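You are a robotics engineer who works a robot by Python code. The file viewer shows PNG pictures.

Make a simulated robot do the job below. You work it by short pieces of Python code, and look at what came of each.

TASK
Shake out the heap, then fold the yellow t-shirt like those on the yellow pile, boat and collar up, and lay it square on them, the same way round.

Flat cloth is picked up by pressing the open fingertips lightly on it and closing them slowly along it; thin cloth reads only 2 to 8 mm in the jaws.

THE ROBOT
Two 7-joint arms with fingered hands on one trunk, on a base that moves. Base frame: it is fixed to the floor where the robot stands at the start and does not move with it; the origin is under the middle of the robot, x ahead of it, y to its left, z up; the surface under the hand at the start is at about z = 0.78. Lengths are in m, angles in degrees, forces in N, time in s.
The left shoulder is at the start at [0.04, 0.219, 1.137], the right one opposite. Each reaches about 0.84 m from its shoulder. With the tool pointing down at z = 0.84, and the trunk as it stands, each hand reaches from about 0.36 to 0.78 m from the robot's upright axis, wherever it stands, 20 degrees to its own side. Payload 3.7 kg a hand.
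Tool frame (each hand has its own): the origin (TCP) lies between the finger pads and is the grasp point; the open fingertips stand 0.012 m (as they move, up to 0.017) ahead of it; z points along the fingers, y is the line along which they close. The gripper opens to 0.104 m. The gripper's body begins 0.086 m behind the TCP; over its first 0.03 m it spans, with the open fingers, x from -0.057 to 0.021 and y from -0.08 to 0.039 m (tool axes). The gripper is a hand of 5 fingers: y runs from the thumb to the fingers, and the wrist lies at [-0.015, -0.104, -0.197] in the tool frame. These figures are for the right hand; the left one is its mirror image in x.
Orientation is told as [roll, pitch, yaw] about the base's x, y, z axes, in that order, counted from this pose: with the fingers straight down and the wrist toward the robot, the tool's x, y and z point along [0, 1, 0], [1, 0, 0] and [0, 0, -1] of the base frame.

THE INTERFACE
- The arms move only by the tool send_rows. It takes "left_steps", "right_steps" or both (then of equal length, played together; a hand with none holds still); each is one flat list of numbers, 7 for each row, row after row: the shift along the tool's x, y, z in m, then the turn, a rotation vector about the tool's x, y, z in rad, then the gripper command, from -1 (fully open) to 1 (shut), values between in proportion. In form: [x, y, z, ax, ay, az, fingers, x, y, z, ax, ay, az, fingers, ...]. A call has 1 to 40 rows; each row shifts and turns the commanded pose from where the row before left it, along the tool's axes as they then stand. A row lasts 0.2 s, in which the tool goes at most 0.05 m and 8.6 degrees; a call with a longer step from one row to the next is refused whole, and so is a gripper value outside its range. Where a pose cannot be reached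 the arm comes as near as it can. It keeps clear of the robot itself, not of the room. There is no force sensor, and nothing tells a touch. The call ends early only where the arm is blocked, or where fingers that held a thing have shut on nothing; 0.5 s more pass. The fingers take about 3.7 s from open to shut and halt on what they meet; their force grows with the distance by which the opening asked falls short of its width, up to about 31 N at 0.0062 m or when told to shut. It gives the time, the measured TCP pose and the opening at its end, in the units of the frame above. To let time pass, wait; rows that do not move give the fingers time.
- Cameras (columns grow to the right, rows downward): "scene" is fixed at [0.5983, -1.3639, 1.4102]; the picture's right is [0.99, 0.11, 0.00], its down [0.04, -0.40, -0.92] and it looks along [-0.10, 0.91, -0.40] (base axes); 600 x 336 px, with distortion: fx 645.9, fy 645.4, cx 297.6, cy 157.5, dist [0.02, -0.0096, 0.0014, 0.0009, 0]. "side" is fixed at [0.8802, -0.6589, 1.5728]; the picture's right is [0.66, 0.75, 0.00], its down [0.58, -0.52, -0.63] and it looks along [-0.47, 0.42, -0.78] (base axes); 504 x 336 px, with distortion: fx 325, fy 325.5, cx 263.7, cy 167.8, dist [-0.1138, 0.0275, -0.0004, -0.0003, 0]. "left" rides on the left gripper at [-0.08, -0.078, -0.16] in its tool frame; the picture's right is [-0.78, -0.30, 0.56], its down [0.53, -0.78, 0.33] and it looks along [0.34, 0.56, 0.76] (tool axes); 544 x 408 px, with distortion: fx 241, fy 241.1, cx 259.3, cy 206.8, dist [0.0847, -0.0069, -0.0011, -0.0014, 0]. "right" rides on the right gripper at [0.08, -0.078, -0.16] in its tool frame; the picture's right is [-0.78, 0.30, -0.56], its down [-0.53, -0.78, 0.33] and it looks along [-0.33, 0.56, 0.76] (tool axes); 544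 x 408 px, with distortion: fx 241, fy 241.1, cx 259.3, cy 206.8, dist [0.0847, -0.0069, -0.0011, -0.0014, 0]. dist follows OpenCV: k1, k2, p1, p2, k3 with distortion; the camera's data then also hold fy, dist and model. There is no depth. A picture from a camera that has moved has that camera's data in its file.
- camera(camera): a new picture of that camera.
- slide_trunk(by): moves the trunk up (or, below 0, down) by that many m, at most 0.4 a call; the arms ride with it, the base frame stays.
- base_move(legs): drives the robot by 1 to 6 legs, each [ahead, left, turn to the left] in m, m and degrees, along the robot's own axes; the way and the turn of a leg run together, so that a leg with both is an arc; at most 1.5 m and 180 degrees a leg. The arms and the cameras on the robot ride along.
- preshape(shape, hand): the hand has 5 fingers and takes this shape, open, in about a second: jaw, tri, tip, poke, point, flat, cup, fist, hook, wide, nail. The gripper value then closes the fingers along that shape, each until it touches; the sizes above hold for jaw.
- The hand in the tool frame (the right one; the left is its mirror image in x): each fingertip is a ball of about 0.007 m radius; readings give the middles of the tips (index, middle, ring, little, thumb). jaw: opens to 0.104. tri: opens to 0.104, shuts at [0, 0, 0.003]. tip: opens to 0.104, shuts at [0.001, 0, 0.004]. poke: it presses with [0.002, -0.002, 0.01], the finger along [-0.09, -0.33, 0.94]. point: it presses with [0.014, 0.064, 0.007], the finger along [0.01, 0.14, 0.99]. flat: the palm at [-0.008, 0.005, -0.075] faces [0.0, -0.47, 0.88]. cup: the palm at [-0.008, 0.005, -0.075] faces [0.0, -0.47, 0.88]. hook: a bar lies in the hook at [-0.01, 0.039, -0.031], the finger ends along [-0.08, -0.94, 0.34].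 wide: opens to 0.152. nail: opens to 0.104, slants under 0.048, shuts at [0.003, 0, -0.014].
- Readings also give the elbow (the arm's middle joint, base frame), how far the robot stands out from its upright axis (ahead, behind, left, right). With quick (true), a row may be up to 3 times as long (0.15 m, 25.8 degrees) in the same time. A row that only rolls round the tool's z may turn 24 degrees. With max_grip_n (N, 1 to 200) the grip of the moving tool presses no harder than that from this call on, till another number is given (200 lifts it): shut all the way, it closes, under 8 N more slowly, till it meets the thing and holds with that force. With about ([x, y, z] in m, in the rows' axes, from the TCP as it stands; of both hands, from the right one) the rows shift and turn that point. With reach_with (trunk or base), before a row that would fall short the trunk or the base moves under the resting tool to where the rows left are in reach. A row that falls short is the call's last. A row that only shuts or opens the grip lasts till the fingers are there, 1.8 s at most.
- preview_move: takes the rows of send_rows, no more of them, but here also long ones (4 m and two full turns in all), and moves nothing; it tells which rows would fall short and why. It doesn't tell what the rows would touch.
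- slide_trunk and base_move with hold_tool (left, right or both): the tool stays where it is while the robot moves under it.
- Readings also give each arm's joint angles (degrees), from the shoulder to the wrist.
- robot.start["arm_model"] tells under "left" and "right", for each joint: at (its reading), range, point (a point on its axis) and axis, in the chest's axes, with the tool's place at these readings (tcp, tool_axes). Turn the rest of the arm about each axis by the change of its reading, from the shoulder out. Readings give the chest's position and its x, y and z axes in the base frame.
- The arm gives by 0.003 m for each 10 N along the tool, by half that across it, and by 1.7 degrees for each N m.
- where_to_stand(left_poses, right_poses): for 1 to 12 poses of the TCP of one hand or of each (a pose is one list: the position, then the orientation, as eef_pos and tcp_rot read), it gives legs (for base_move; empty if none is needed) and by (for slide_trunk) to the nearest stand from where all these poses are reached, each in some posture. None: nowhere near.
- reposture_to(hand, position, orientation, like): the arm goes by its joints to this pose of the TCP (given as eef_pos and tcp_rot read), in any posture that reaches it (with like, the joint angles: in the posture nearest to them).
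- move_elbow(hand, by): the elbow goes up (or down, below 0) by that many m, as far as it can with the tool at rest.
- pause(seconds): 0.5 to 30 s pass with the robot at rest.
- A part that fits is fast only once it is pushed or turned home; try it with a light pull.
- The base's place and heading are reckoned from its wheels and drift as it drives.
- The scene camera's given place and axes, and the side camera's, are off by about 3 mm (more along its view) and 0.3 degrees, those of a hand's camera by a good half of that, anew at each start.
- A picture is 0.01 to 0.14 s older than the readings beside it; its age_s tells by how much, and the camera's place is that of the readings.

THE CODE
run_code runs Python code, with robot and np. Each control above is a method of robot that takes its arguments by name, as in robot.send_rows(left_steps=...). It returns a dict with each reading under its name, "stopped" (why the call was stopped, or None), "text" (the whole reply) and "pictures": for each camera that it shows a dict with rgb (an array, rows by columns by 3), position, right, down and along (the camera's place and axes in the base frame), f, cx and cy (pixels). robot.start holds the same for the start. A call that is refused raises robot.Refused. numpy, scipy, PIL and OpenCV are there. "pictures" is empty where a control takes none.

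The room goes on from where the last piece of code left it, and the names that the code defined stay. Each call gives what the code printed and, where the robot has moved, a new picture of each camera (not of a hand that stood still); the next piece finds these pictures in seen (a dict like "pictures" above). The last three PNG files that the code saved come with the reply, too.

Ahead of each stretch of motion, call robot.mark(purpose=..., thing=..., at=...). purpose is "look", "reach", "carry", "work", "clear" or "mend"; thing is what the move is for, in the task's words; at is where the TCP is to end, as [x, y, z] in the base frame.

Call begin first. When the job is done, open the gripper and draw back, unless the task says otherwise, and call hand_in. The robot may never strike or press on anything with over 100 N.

Request:
begin()

```text
The code runs in /workdir/runs/start0.
t: 0.0
left_eef_pos: [0.3588, -0.0517, 1.1044]
left_tcp_rot: [0.1, -0.2, 0.5]
left_gripper_width: 0.1037
left_shape: jaw
left_fingertips: [[-0.0055, 0.0583, 0.0036], [0.0106, 0.059, 0.0039], [0.0285, 0.06, 0.0], [0.0428, 0.058, -0.0188], [-0.0001, -0.0583, 0.0017]]
left_joint angles: [131.1, 9.9, -93.1, 113.1, -87.3, 86.6, -76.6]
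left_elbow: [0.2792, 0.2539, 1.3441]
right_eef_pos: [0.3142, -0.4476, 1.0525]
right_tcp_rot: [0.0, 0.0, 0.5]
right_gripper_width: 0.1037
right_shape: jaw
right_fingertips: [[0.0059, 0.0576, 0.0031], [-0.0103, 0.0593, 0.0032], [-0.0282, 0.0589, -0.0005], [-0.0432, 0.0569, -0.0193], [0.0004, -0.0586, 0.0016]]
right_joint angles: [-29.0, 69.8, 70.0, 125.4, 85.1, -96.7, 15.9]
right_elbow: [0.001, -0.5229, 1.0538]
trunk travel left (down, up): [-0.375, 0.097]
robot x, y, heading: [0.0038, -0.0012, -0.0]
stands out: [0.43, 0.36, 0.31, 0.59]
chest position: [0.0008, -0.0024, 1.137]
chest axes: [[1.0, 0.0, -0.0005], [0.0, 1.0, 0.0022], [0.0005, -0.0022, 1.0]]
at 0 s; pictures: scene, right, left, side
```

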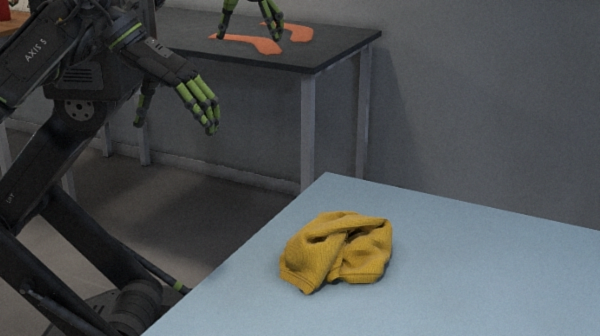

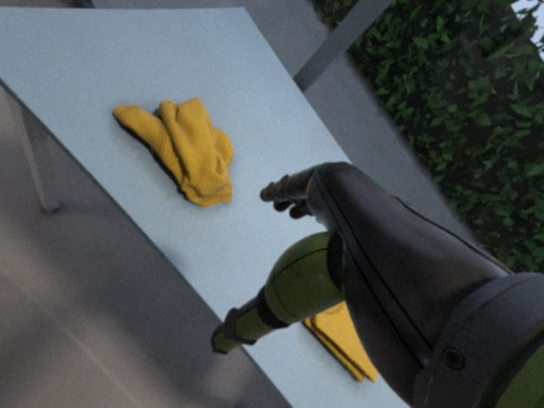

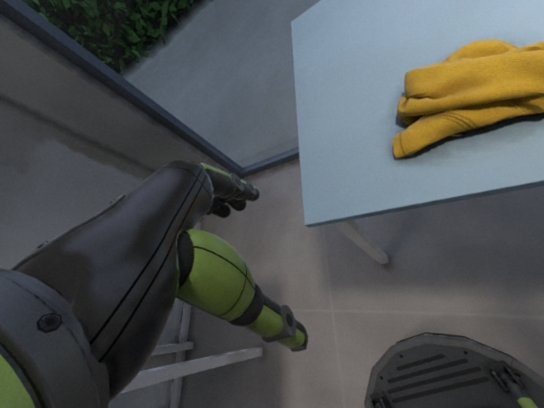

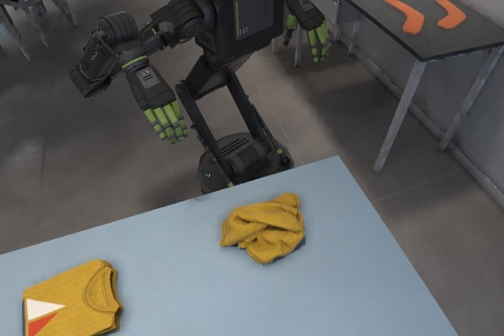

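```python
import numpy as np, cv2, json
from PIL import Image
S=robot.start
print(S.keys())
for k,v in S['pictures'].items():
    print(k,{a:(b if a!='rgb' else b.shape) for a,b in v.items()})
print(S['arm_model'])
def save(img,name,sc=1,crop=None):
    im=img if crop is None else img[crop[1]:crop[3],crop[0]:crop[2]]
    im=cv2.resize(im,None,fx=sc,fy=sc,interpolation=cv2.INTER_CUBIC)
    Image.fromarray(im).save(name)
save(S['pictures']['side']['rgb'],'side.png',3)
save(S['pictures']['scene']['rgb'],'scene.png',2.5)
save(S['pictures']['right']['rgb'],'right.png',2.5)
```

```text
dict_keys(['stopped', 'text', 't', 'left_eef_pos', 'left_tcp_rot', 'left_gripper_width', 'left_shape', 'left_fingertips', 'left_joint angles', 'left_elbow', 'right_eef_pos', 'right_tcp_rot', 'right_gripper_width', 'right_shape', 'right_fingertips', 'right_joint angles', 'right_elbow', 'trunk travel left (down, up)', 'robot x, y, heading', 'stands out', 'chest position', 'chest axes', 'pictures', 'arm_model'])
scene {'position': array([ 0.5983, -1.3639,  1.4102]), 'right': array([0.9939, 0.1101, 0.    ]), 'down': array([ 0.0443, -0.3999, -0.9155]), 'along': array([-0.1008,  0.9099, -0.4024]), 'f': 645.9, 'cx': 297.6, 'cy': 157.5, 'fy': 645.4, 'dist': array([ 0.02  , -0.0096,  0.0014,  0.0009,  0.    ]), 'model': 'radial', 'age_s': 0.081, 'rgb': (336, 600, 3)}
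right {'position': array([ 0.2368, -0.3686,  1.2122]), 'right': array([ 0.3024, -0.7728,  0.5581]), 'down': array([-0.7717, -0.5422, -0.3325]), 'along': array([ 0.5594, -0.3301, -0.7602]), 'f': 241.0, 'cx': 259.3, 'cy': 206.8, 'fy': 241.1, 'dist': array([ 0.0847, -0.0069, -0.0011, -0.0014,  0.    ]), 'model': 'radial', 'age_s': 0.029, 'rgb': (408, 544, 3)}
left {'position': array([ 0.2812, -0.1328,  1.2631]), 'right': array([-0.2863, -0.7781, -0.5591]), 'down': array([-0.7807,  0.5277, -0.3348]), 'along': array([ 0.5555,  0.3407, -0.7585]), 'f': 241.0, 'cx': 259.3, 'cy': 206.8, 'fy': 241.1, 'dist': array([ 0.0847, -0.0069, -0.0011, -0.0014,  0.    ]), 'model': 'radial', 'age_s': 0.014, 'rgb': (408, 544, 3)}
side {'position': array([ 0.8802, -0.6589,  1.5728]), 'right': array([0.6638, 0.7479, 0.    ]), 'down': array([ 0.5806, -0.5154, -0.6303]), 'along': array([-0.4714,  0.4184, -0.7763]), 'f': 325.0, 'cx': 263.7, 'cy': 167.8, 'fy': 325.5, 'dist': array([-0.1138,  0.0275, -0.0004, -0.0003,  0.    ]), 'model': 'radial', 'age_s': 0.094, 'rgb': (336, 504, 3)}
{'left': {'at': [131.12, 9.9, -93.08, 113.06, -87.31, 86.6, -76.63], 'range': [[-66.0, 170.0], [-23.0, 147.0], [-147.0, 147.0], [2.0, 144.0], [-164.0, 164.0], [-115.0, 115.0], [-172.0, 172.0]], 'point': [[0.0394, 0.1531, 0.0003], [0.0394, 0.2217, 0.0001], [0.11, 0.2382, 0.0618], [0.278, 0.257, 0.2071], [0.2799, 0.1613, 0.2023], [0.2522, -0.0324, 0.1654], [0.2855, -0.0321, 0.1217]], 'axis': [[0.0, -1.0, 0.0022], [-0.658, 0.0017, 0.753], [-0.7418, -0.1734, -0.6478], [0.6501, 0.0513, -0.7581], [0.139, 0.9729, 0.185], [0.7767, -0.223, 0.5891], [-0.605, -0.004, 0.7962]], 'slides': [False, False, False, False, False, False, False], 'tcp': [0.3576, -0.0468, -0.0313], 'tool_axes': [[-0.0092, 1.0, -0.0019], [0.9999, 0.0092, 0.0041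], [0.0041, -0.0019, -1.0]]}, 'right': {'at': [-29.04, 69.82, 69.97, 125.38, 85.08, -96.7, 15.87], 'range': [[-66.0, 170.0], [-23.0, 147.0], [-147.0, 147.0], [2.0, 144.0], [-164.0, 164.0], [-115.0, 115.0], [-172.0, 172.0]], 'point': [[0.0394, -0.1481, 0.0009], [0.0394, -0.2166, 0.0011], [0.0235, -0.306, -0.0274], [0.0009, -0.521, -0.0818], [0.0712, -0.5138, -0.0172], [0.2086, -0.4579, 0.1157], [0.2417, -0.4578, 0.0718]], 'axis': [[0.0, -1.0, 0.0022], [-0.8745, 0.0011, 0.485], [-0.1673, -0.9393, -0.2997], [-0.6657, -0.1165, 0.7371], [0.6898, 0.2806, 0.6674], [0.2264, -0.9592, 0.1693], [0.6025, 0.0014, -0.7981]], 'slides': [False, False, False, False, False, False, False], 'tcp': [0.3131, -0.4429, -0.0815], 'tool_axes': [[-0.0085, 1.0, -0.0047], [1.0, 0.0085, 0.0009], [0.0009, -0.0047, -1.0]]}}
at 0 s; pictures: side.png, scene.png, right.png
```

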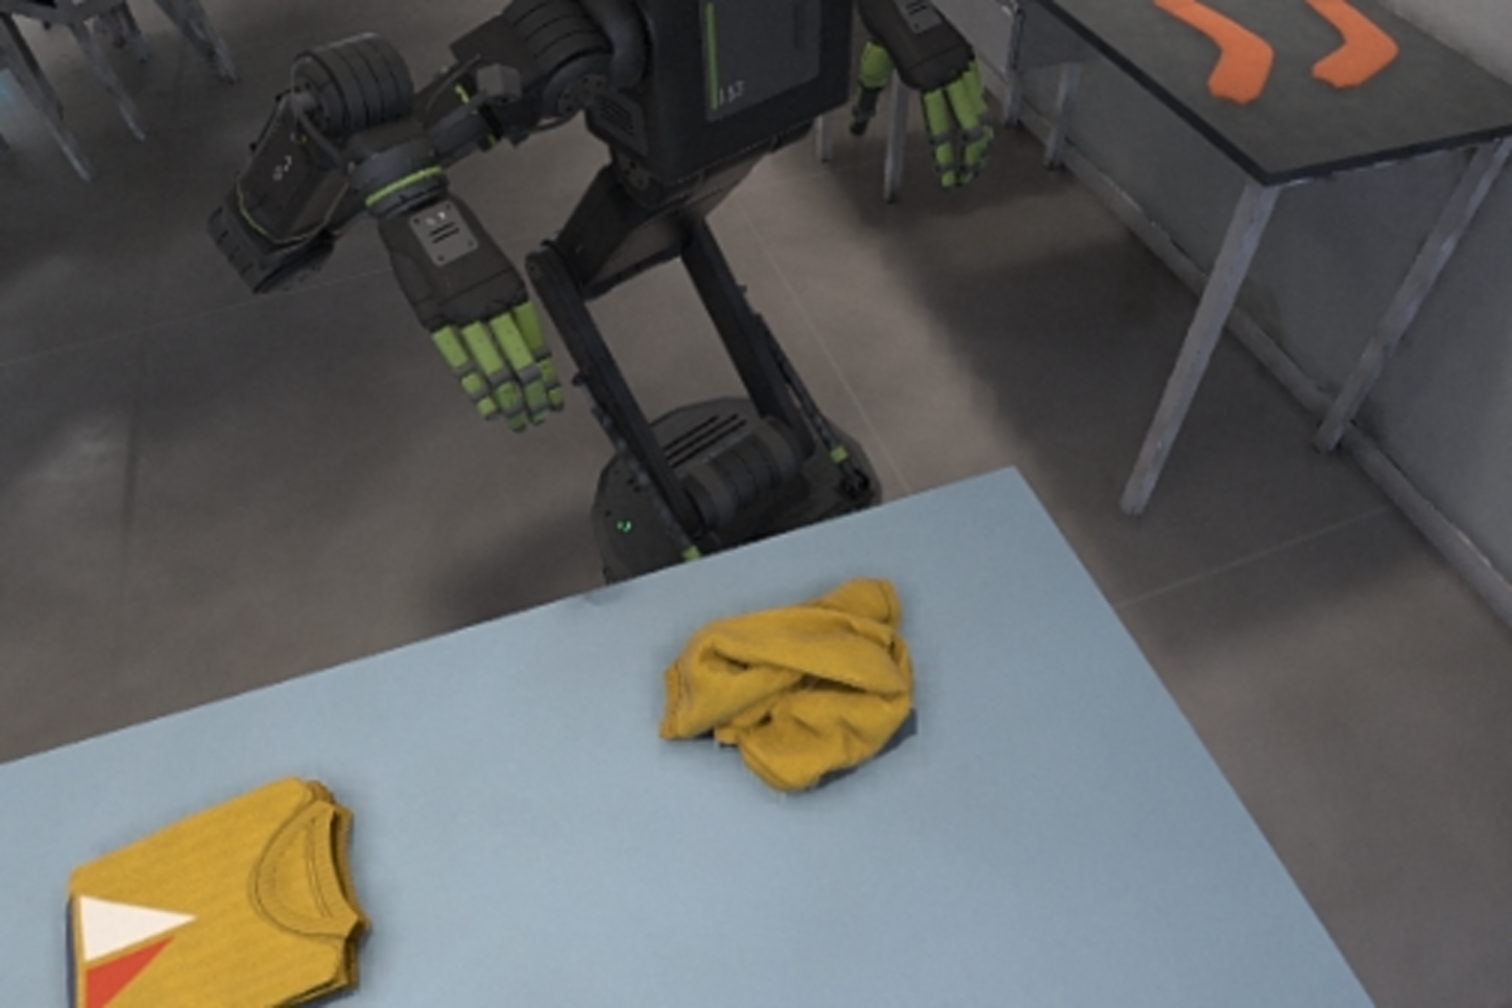

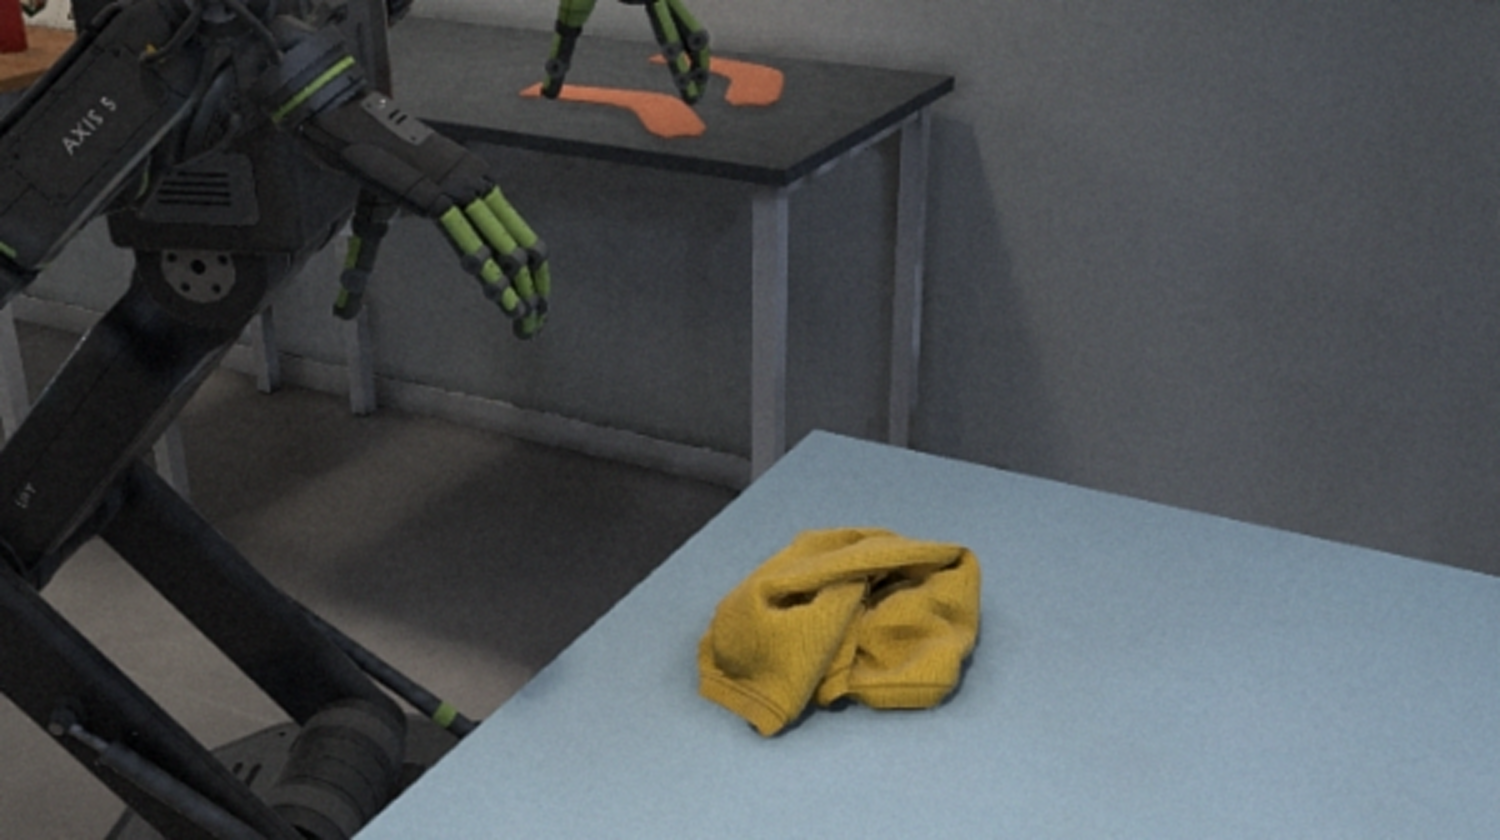

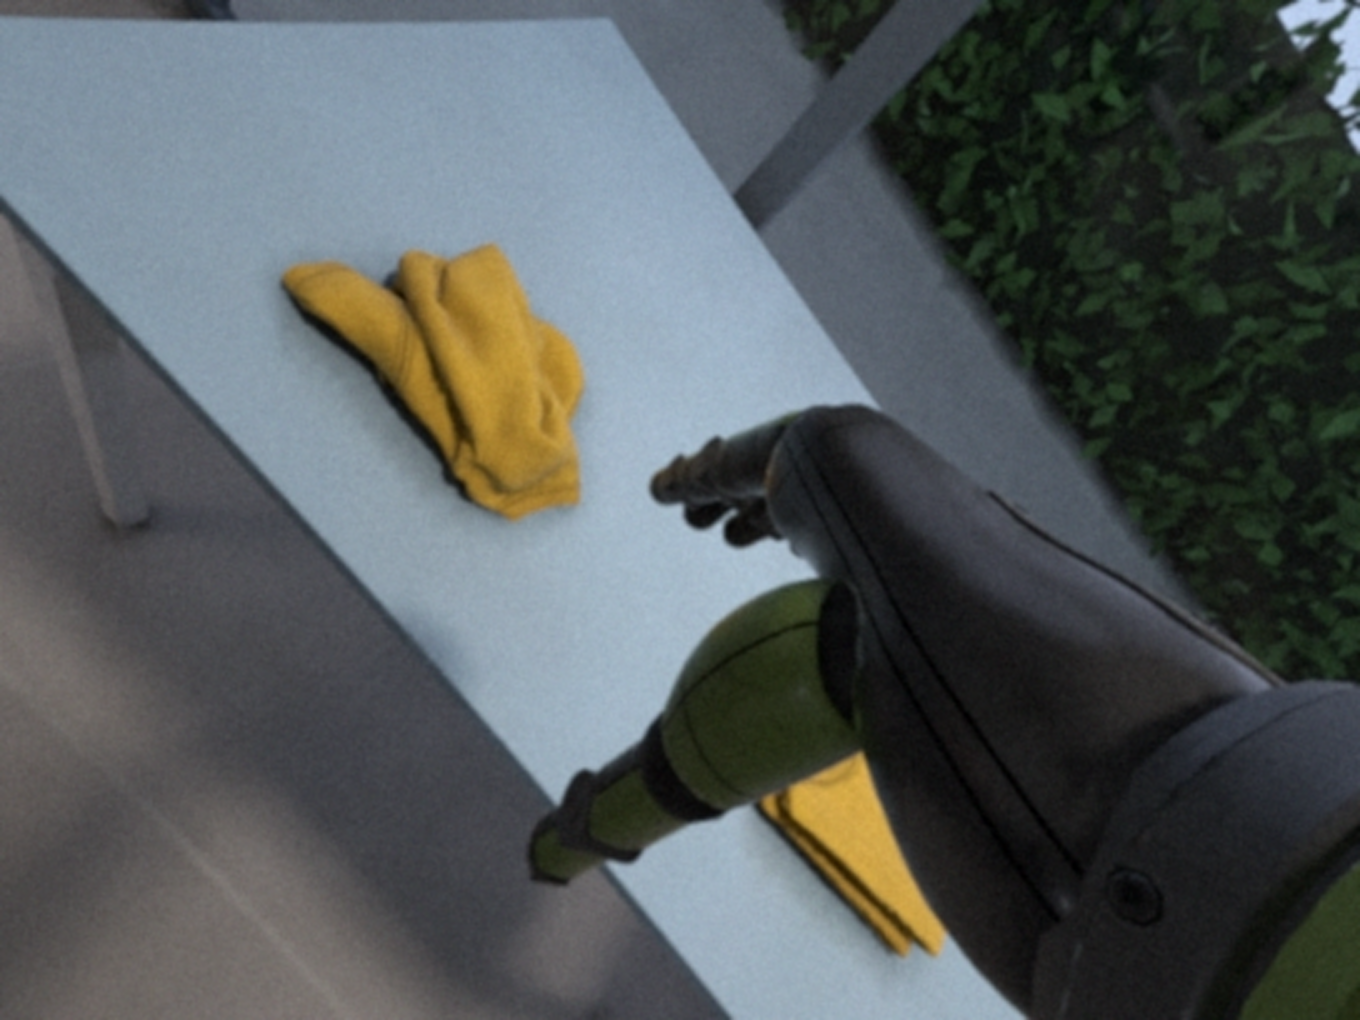

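```python
def KD(c): return np.array([[c['f'],0,c['cx']],[0,c['fy'],c['cy']],[0,0,1.]]),np.array(c['dist'],float)
def RM(c): return np.array([c['right'],c['down'],c['along']],float)
def proj(c,P):
    P=np.asarray(P,float); sh=P.shape[:-1]
    Q=(P.reshape(-1,3)-c['position'])@RM(c).T
    z=Q[:,2]; x=Q[:,0]/z; y=Q[:,1]/z
    k1,k2,p1,p2,k3=c['dist']; r2=x*x+y*y
    f=1+k1*r2+k2*r2**2+k3*r2**3
    xd=x*f+2*p1*x*y+p2*(r2+2*x*x); yd=y*f+p1*(r2+2*y*y)+2*p2*x*y
    uv=np.stack([c['f']*xd+c['cx'],c['fy']*yd+c['cy']],-1)
    uv[(z<0.01)|(r2>3.5)]=-1e4
    return uv.reshape(sh+(2,))
def ray(c,u,v):
    K,D=KD(c)
    p=cv2.undistortPointsIter(np.array([[[u,v]]],float),K,D,None,None,(3,100,1e-9))[0,0]
    d=RM(c).T@np.array([p[0],p[1],1]); return d/np.linalg.norm(d)
def hit(c,u,v,z=0.78):
    d=ray(c,u,v); return c['position']+d*(z-c['position'][2])/d[2]
def tri(obs):
    A=np.zeros((3,3));b=np.zeros(3)
    for c,u,v in obs:
        d=ray(c,u,v);M=np.eye(3)-np.outer(d,d);A+=M;b+=M@c['position']
    p=np.linalg.solve(A,b)
    return p,[round(float(np.linalg.norm(np.cross(p-c['position'],ray(c,u,v)))),4) for c,u,v in obs]
def top(c,xr=(0.2,1.15),yr=(-1.3,0.2),z=0.78,res=0.001,grid=0.1,name=None):
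    # picture: up = +x, left = +y
    xs=np.arange(xr[1],xr[0],-res); ys=np.arange(yr[1],yr[0],-res)
    X,Y=np.meshgrid(xs,ys,indexing='ij')
    uv=proj(c,np.stack([X,Y,np.full_like(X,z)],-1)).astype(np.float32)
    im=cv2.remap(c['rgb'],uv[...,0],uv[...,1],cv2.INTER_CUBIC)
    im=np.ascontiguousarray(im)
    if grid:
        ov=im.copy()
        for x in np.arange(np.ceil(xr[0]/grid)*grid,xr[1],grid):
            r=int(round((xr[1]-x)/res)); cv2.line(ov,(0,r),(im.shape[1],r),(255,255,255),1); cv2.putText(im,'%.2f'%x,(2,r-2),0,0.45,(255,0,0),1); cv2.putText(ov,'%.2f'%x,(2,r-2),0,0.45,(255,0,0),1)
        for y in np.arange(np.ceil(yr[0]/grid)*grid,yr[1],grid):
            r=int(round((yr[1]-y)/res)); cv2.line(ov,(r,0),(r,im.shape[0]),(255,255,255),1); cv2.putText(im,'%.2f'%y,(r+2,12),0,0.45,(255,0,0),1); cv2.putText(ov,'%.2f'%y,(r+2,12),0,0.45,(255,0,0),1)
        im=cv2.addWeighted(im,0.7,ov,0.3,0)
    if name: Image.fromarray(im).save(name)
    return im
P0=S['pictures']
print(tri([(P0['side'],1015/3-.33,466/3-.33),(P0['scene'],816/2.5-.3,430/2.5-.3),(P0['left'],305,224)]))
top(P0['side'],name='a.png');top(P0['right'],name='b.png');top(P0['scene'],name='c.png')
```

```text
(array([ 0.5186523 , -0.01057191,  0.77997665]), [0.0029, 0.004, 0.0053])
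at 0 s; pictures: a.png, b.png, c.png
```

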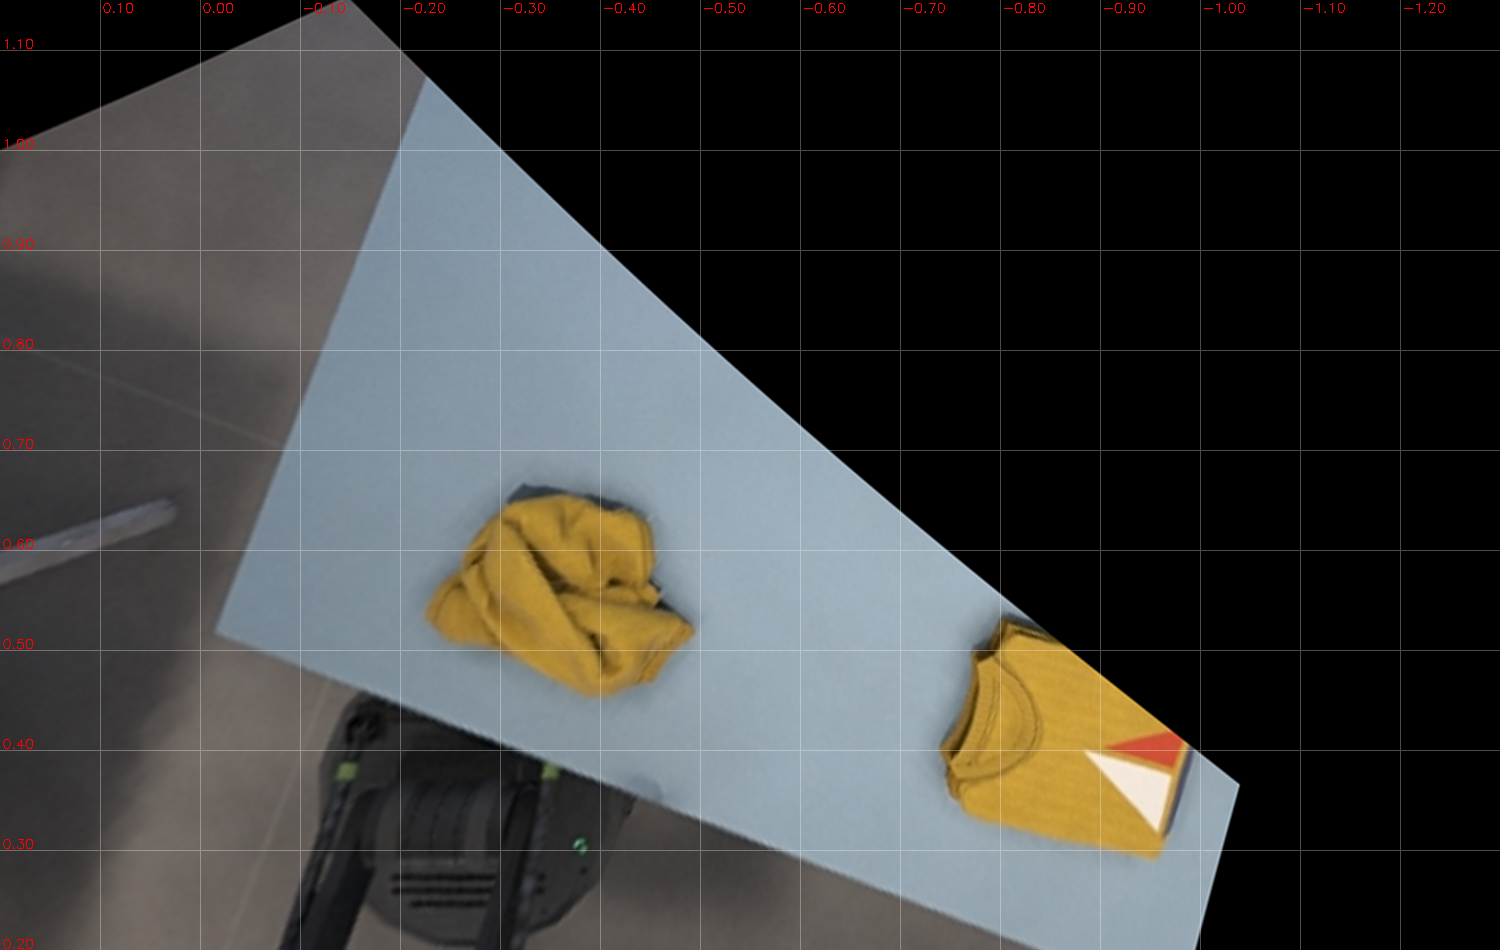

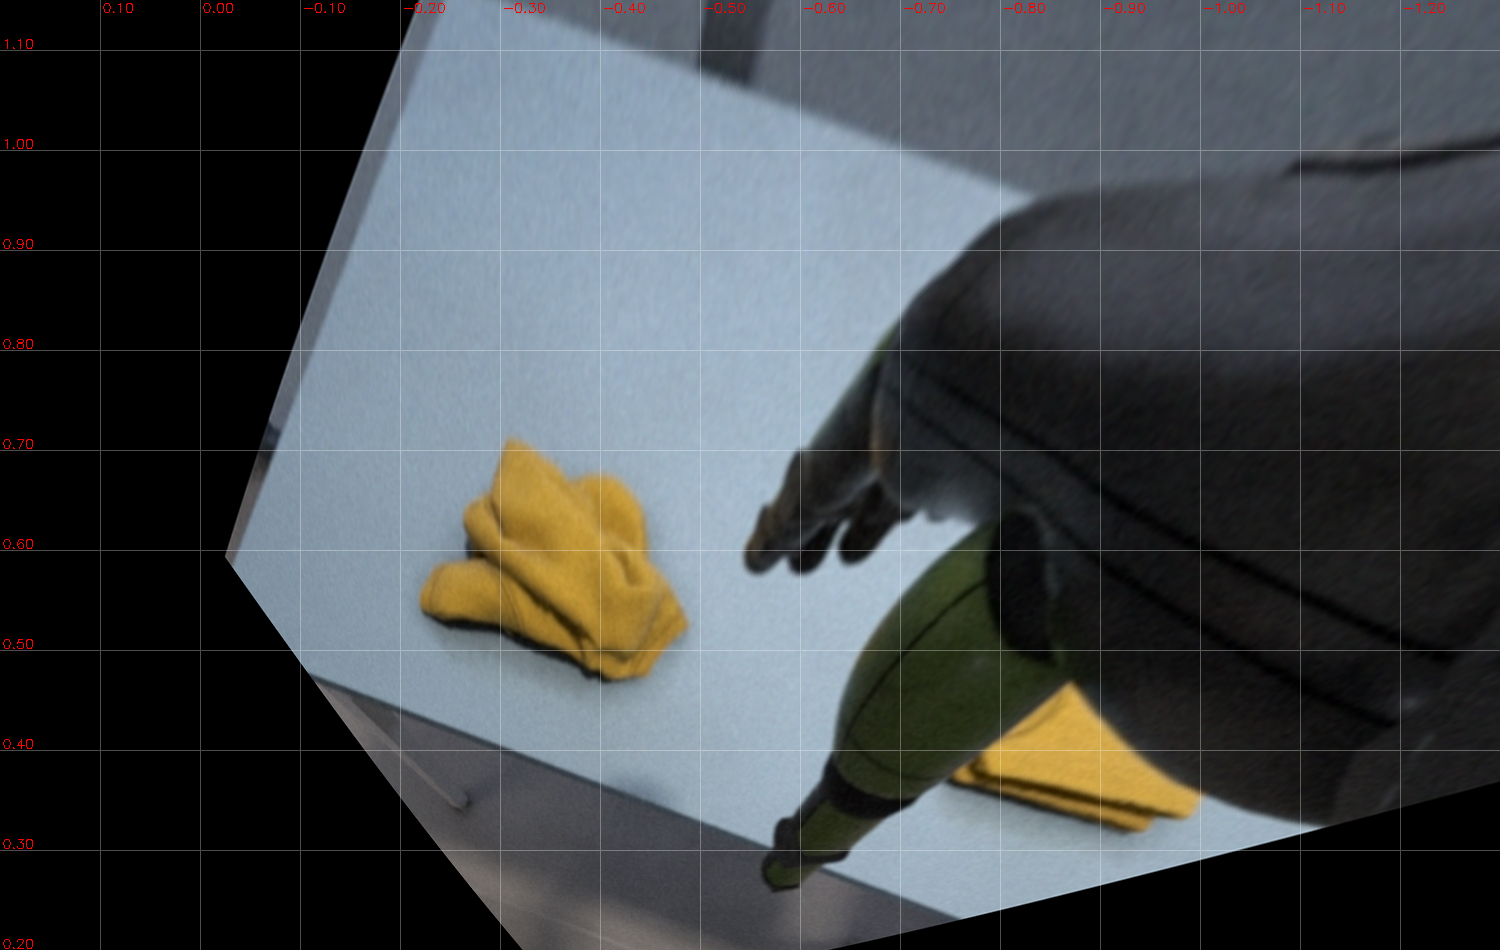

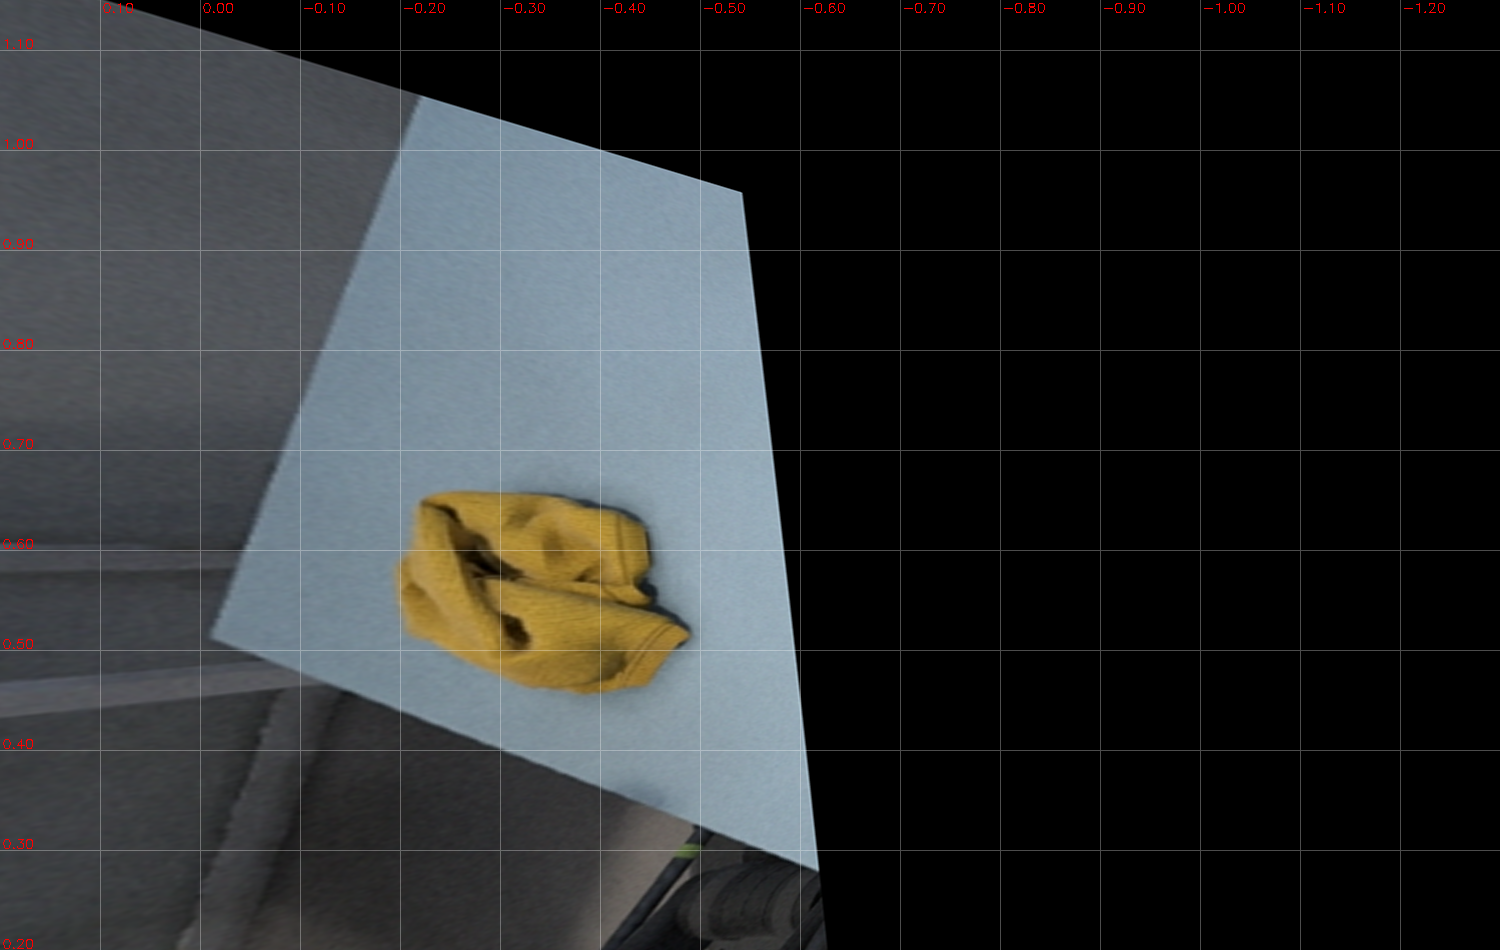

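```python
def avg(cam,n=6):
    L=[robot.camera(camera=cam)['pictures'][cam] for i in range(n)]
    c=dict(L[-1]); c['rgb']=np.mean([l['rgb'].astype(float) for l in L],0).round().astype(np.uint8); return c
A={k:avg(k,4) for k in ['side','scene','left','right']}
save(A['side']['rgb'],'a.png',9,(5,245,145,336))
a=cv2.resize(A['side']['rgb'][180:275,210:320],None,fx=7,fy=7,interpolation=cv2.INTER_CUBIC)
b=cv2.resize(A['scene']['rgb'][200:305,270:405],None,fx=6.33,fy=6.33,interpolation=cv2.INTER_CUBIC)
Image.fromarray(np.hstack([a[:660],b[:660]])).save('b.png')
a=cv2.resize(A['left']['rgb'][25:170,380:544],None,fx=5,fy=5,interpolation=cv2.INTER_CUBIC)
b=cv2.resize(A['right']['rgb'][80:225,100:250],None,fx=5,fy=5,interpolation=cv2.INTER_CUBIC)
Image.fromarray(np.hstack([a,b])).save('c.png')
```

```text
at 0 s; pictures: a.png, b.png, c.png
```

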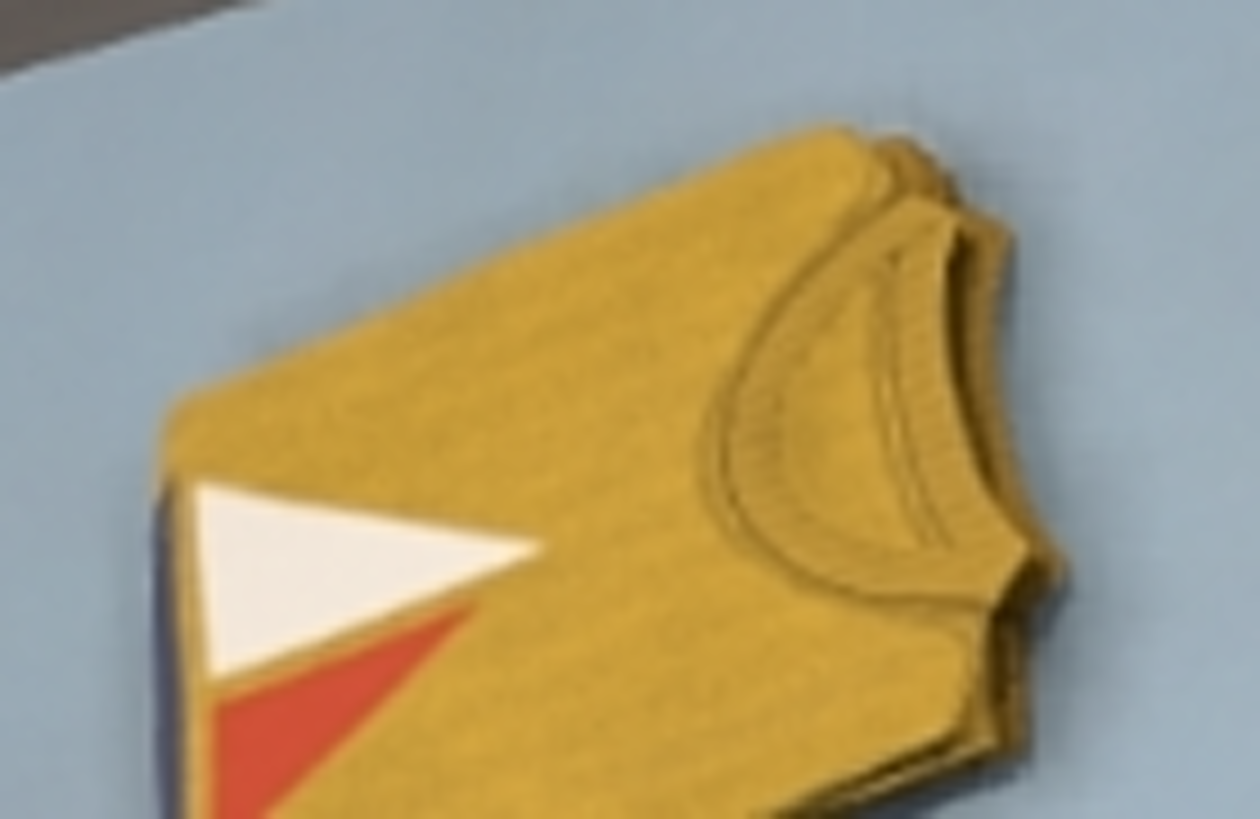

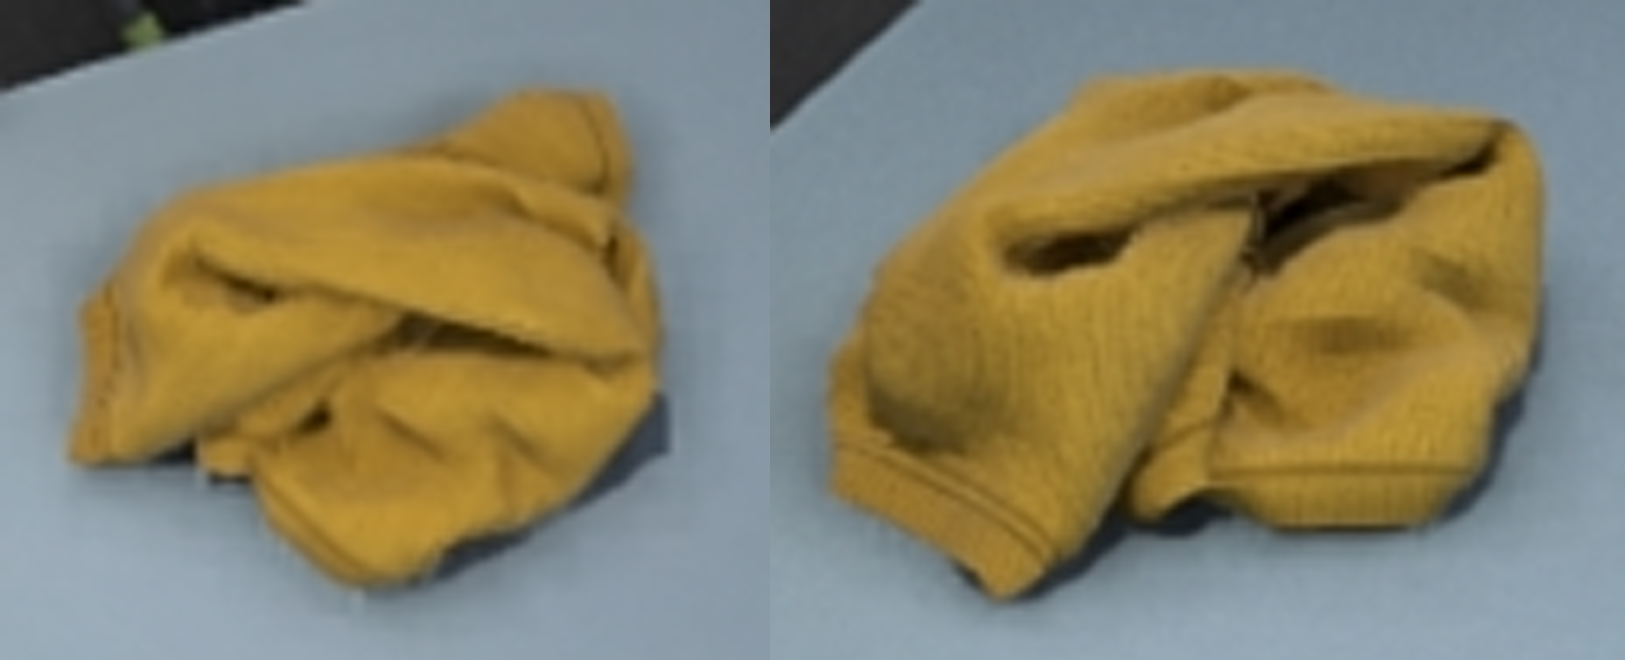

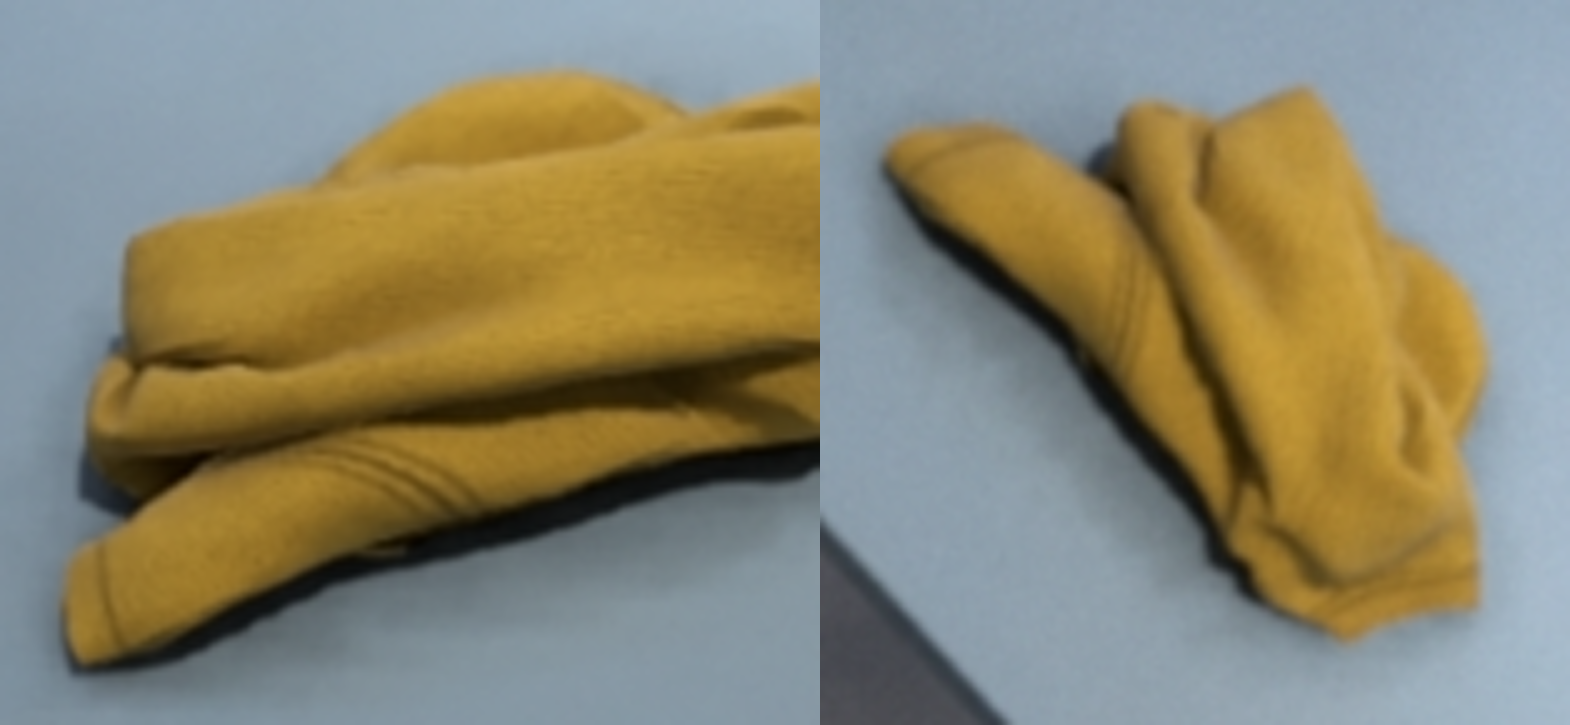

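```python
from scipy.spatial.transform import Rotation as Ro, Slerp
from scipy.optimize import least_squares
c=A['side']
e1=hit(c,338,155.2); e2=hit(c,0,254.5); e3=hit(c,456,335)
print(e1,e2,e3,np.degrees(np.arctan2(*(e3-e1)[[1,0]])),np.degrees(np.arctan2(*(e1-e2)[[1,0]]))-90)
TH=np.radians(-21.0); O=np.array([0.517,-0.012,0]); RT=Ro.from_euler('z',TH).as_matrix()
def W(u,v,z=0.78): return O+RT@np.array([u,v,z])
def T(p): return RT.T@(np.asarray(p)-O)
def topT(c,ur=(-0.1,0.75),vr=(-1.1,0.05),z=0.785,res=0.001,grid=0.05,name=None,al=0.22):
    us=np.arange(ur[1],ur[0],-res); vs=np.arange(vr[1],vr[0],-res)
    U,V=np.meshgrid(us,vs,indexing='ij')
    uv=proj(c,np.stack([U,V,np.full_like(U,z)],-1)@RT.T+O).astype(np.float32)
    im=np.ascontiguousarray(cv2.remap(c['rgb'],uv[...,0],uv[...,1],cv2.INTER_CUBIC))
    if grid:
        ov=im.copy();tx=[]
        for x in np.arange(np.ceil(ur[0]/grid)*grid,ur[1],grid):
            r=int(round((ur[1]-x)/res)); cv2.line(ov,(0,r),(im.shape[1],r),(255,255,255),1); tx.append(('%.2f'%x,(2,r-2)))
        for y in np.arange(np.ceil(vr[0]/grid)*grid,vr[1],grid):
            r=int(round((vr[1]-y)/res)); cv2.line(ov,(r,0),(r,im.shape[0]),(255,255,255),1); tx.append(('%.2f'%y,(r+2,12)))
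        im=cv2.addWeighted(im,1-al,ov,al,0)
        for t,p in tx: cv2.putText(im,t,p,0,0.38,(255,0,0),1)
    if name: Image.fromarray(im).save(name)
    return im
R0=np.array([[0,1,0],[1,0,0],[0,0,-1.]]).T
def Rrpy(r): return Ro.from_euler('xyz',r,degrees=True).as_matrix()@R0
def rpy(R): return Ro.from_matrix(R@R0.T).as_euler('xyz',degrees=True)
AM=S['arm_model']
def fk(h,q):
    m=AM[h]; R=np.eye(3); t=np.zeros(3); pts=[]
    for i in range(7):
        a=np.array(m['axis'][i]);a=a/np.linalg.norm(a);p=np.array(m['point'][i])
        pts.append(R@p+t)
        Ri=Ro.from_rotvec(a*np.radians(q[i]-m['at'][i])).as_matrix()
        t=t+R@(p-Ri@p); R=R@Ri
    return R@np.array(m['tcp'])+t,R@np.array(m['tool_axes']).T,np.array(pts)
for h in ['left','right']: print(fk(h,AM[h]['at'])[:2],Rrpy(S[h+'_tcp_rot']))
topT(A['side'],ur=(0,0.4),vr=(-1.05,-0.65),z=0.805,res=0.0005,name='a.png')
topT(A['right'],ur=(0,0.4),vr=(-1.05,-0.65),z=0.805,res=0.0005,name='b.png')
ims=[topT(A[k],ur=(0,0.32),vr=(-0.5,-0.12),z=0.80,res=0.0005) for k in ['side','scene','left','right']]
Image.fromarray(np.vstack([np.hstack(ims[:2]),np.hstack(ims[2:])])).save('c.png')
```

```text
[ 0.52028262 -0.01504344  0.78      ] [ 0.14651209 -0.97962806  0.78      ] [ 1.07066184 -0.22918769  0.78      ] -21.26026068993697 -21.181039503733714
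(array([ 0.3576, -0.0468, -0.0313]), array([[-0.0092,  0.9999,  0.0041],
       [ 1.    ,  0.0092, -0.0019],
       [-0.0019,  0.0041, -1.    ]])) [[-0.00873261  0.99995583  0.00347528]
 [ 0.99996035  0.00872648  0.00177572]
 [ 0.00174532  0.00349065 -0.99999238]]
(array([ 0.3131, -0.4429, -0.0815]), array([[-8.5e-03,  1.0e+00,  9.0e-04],
       [ 1.0e+00,  8.5e-03, -4.7e-03],
       [-4.7e-03,  9.0e-04, -1.0e+00]])) [[-0.00872654  0.99996192  0.        ]
 [ 0.99996192  0.00872654  0.        ]
 [ 0.          0.         -1.        ]]
at 0 s; pictures: a.png, b.png, c.png
```

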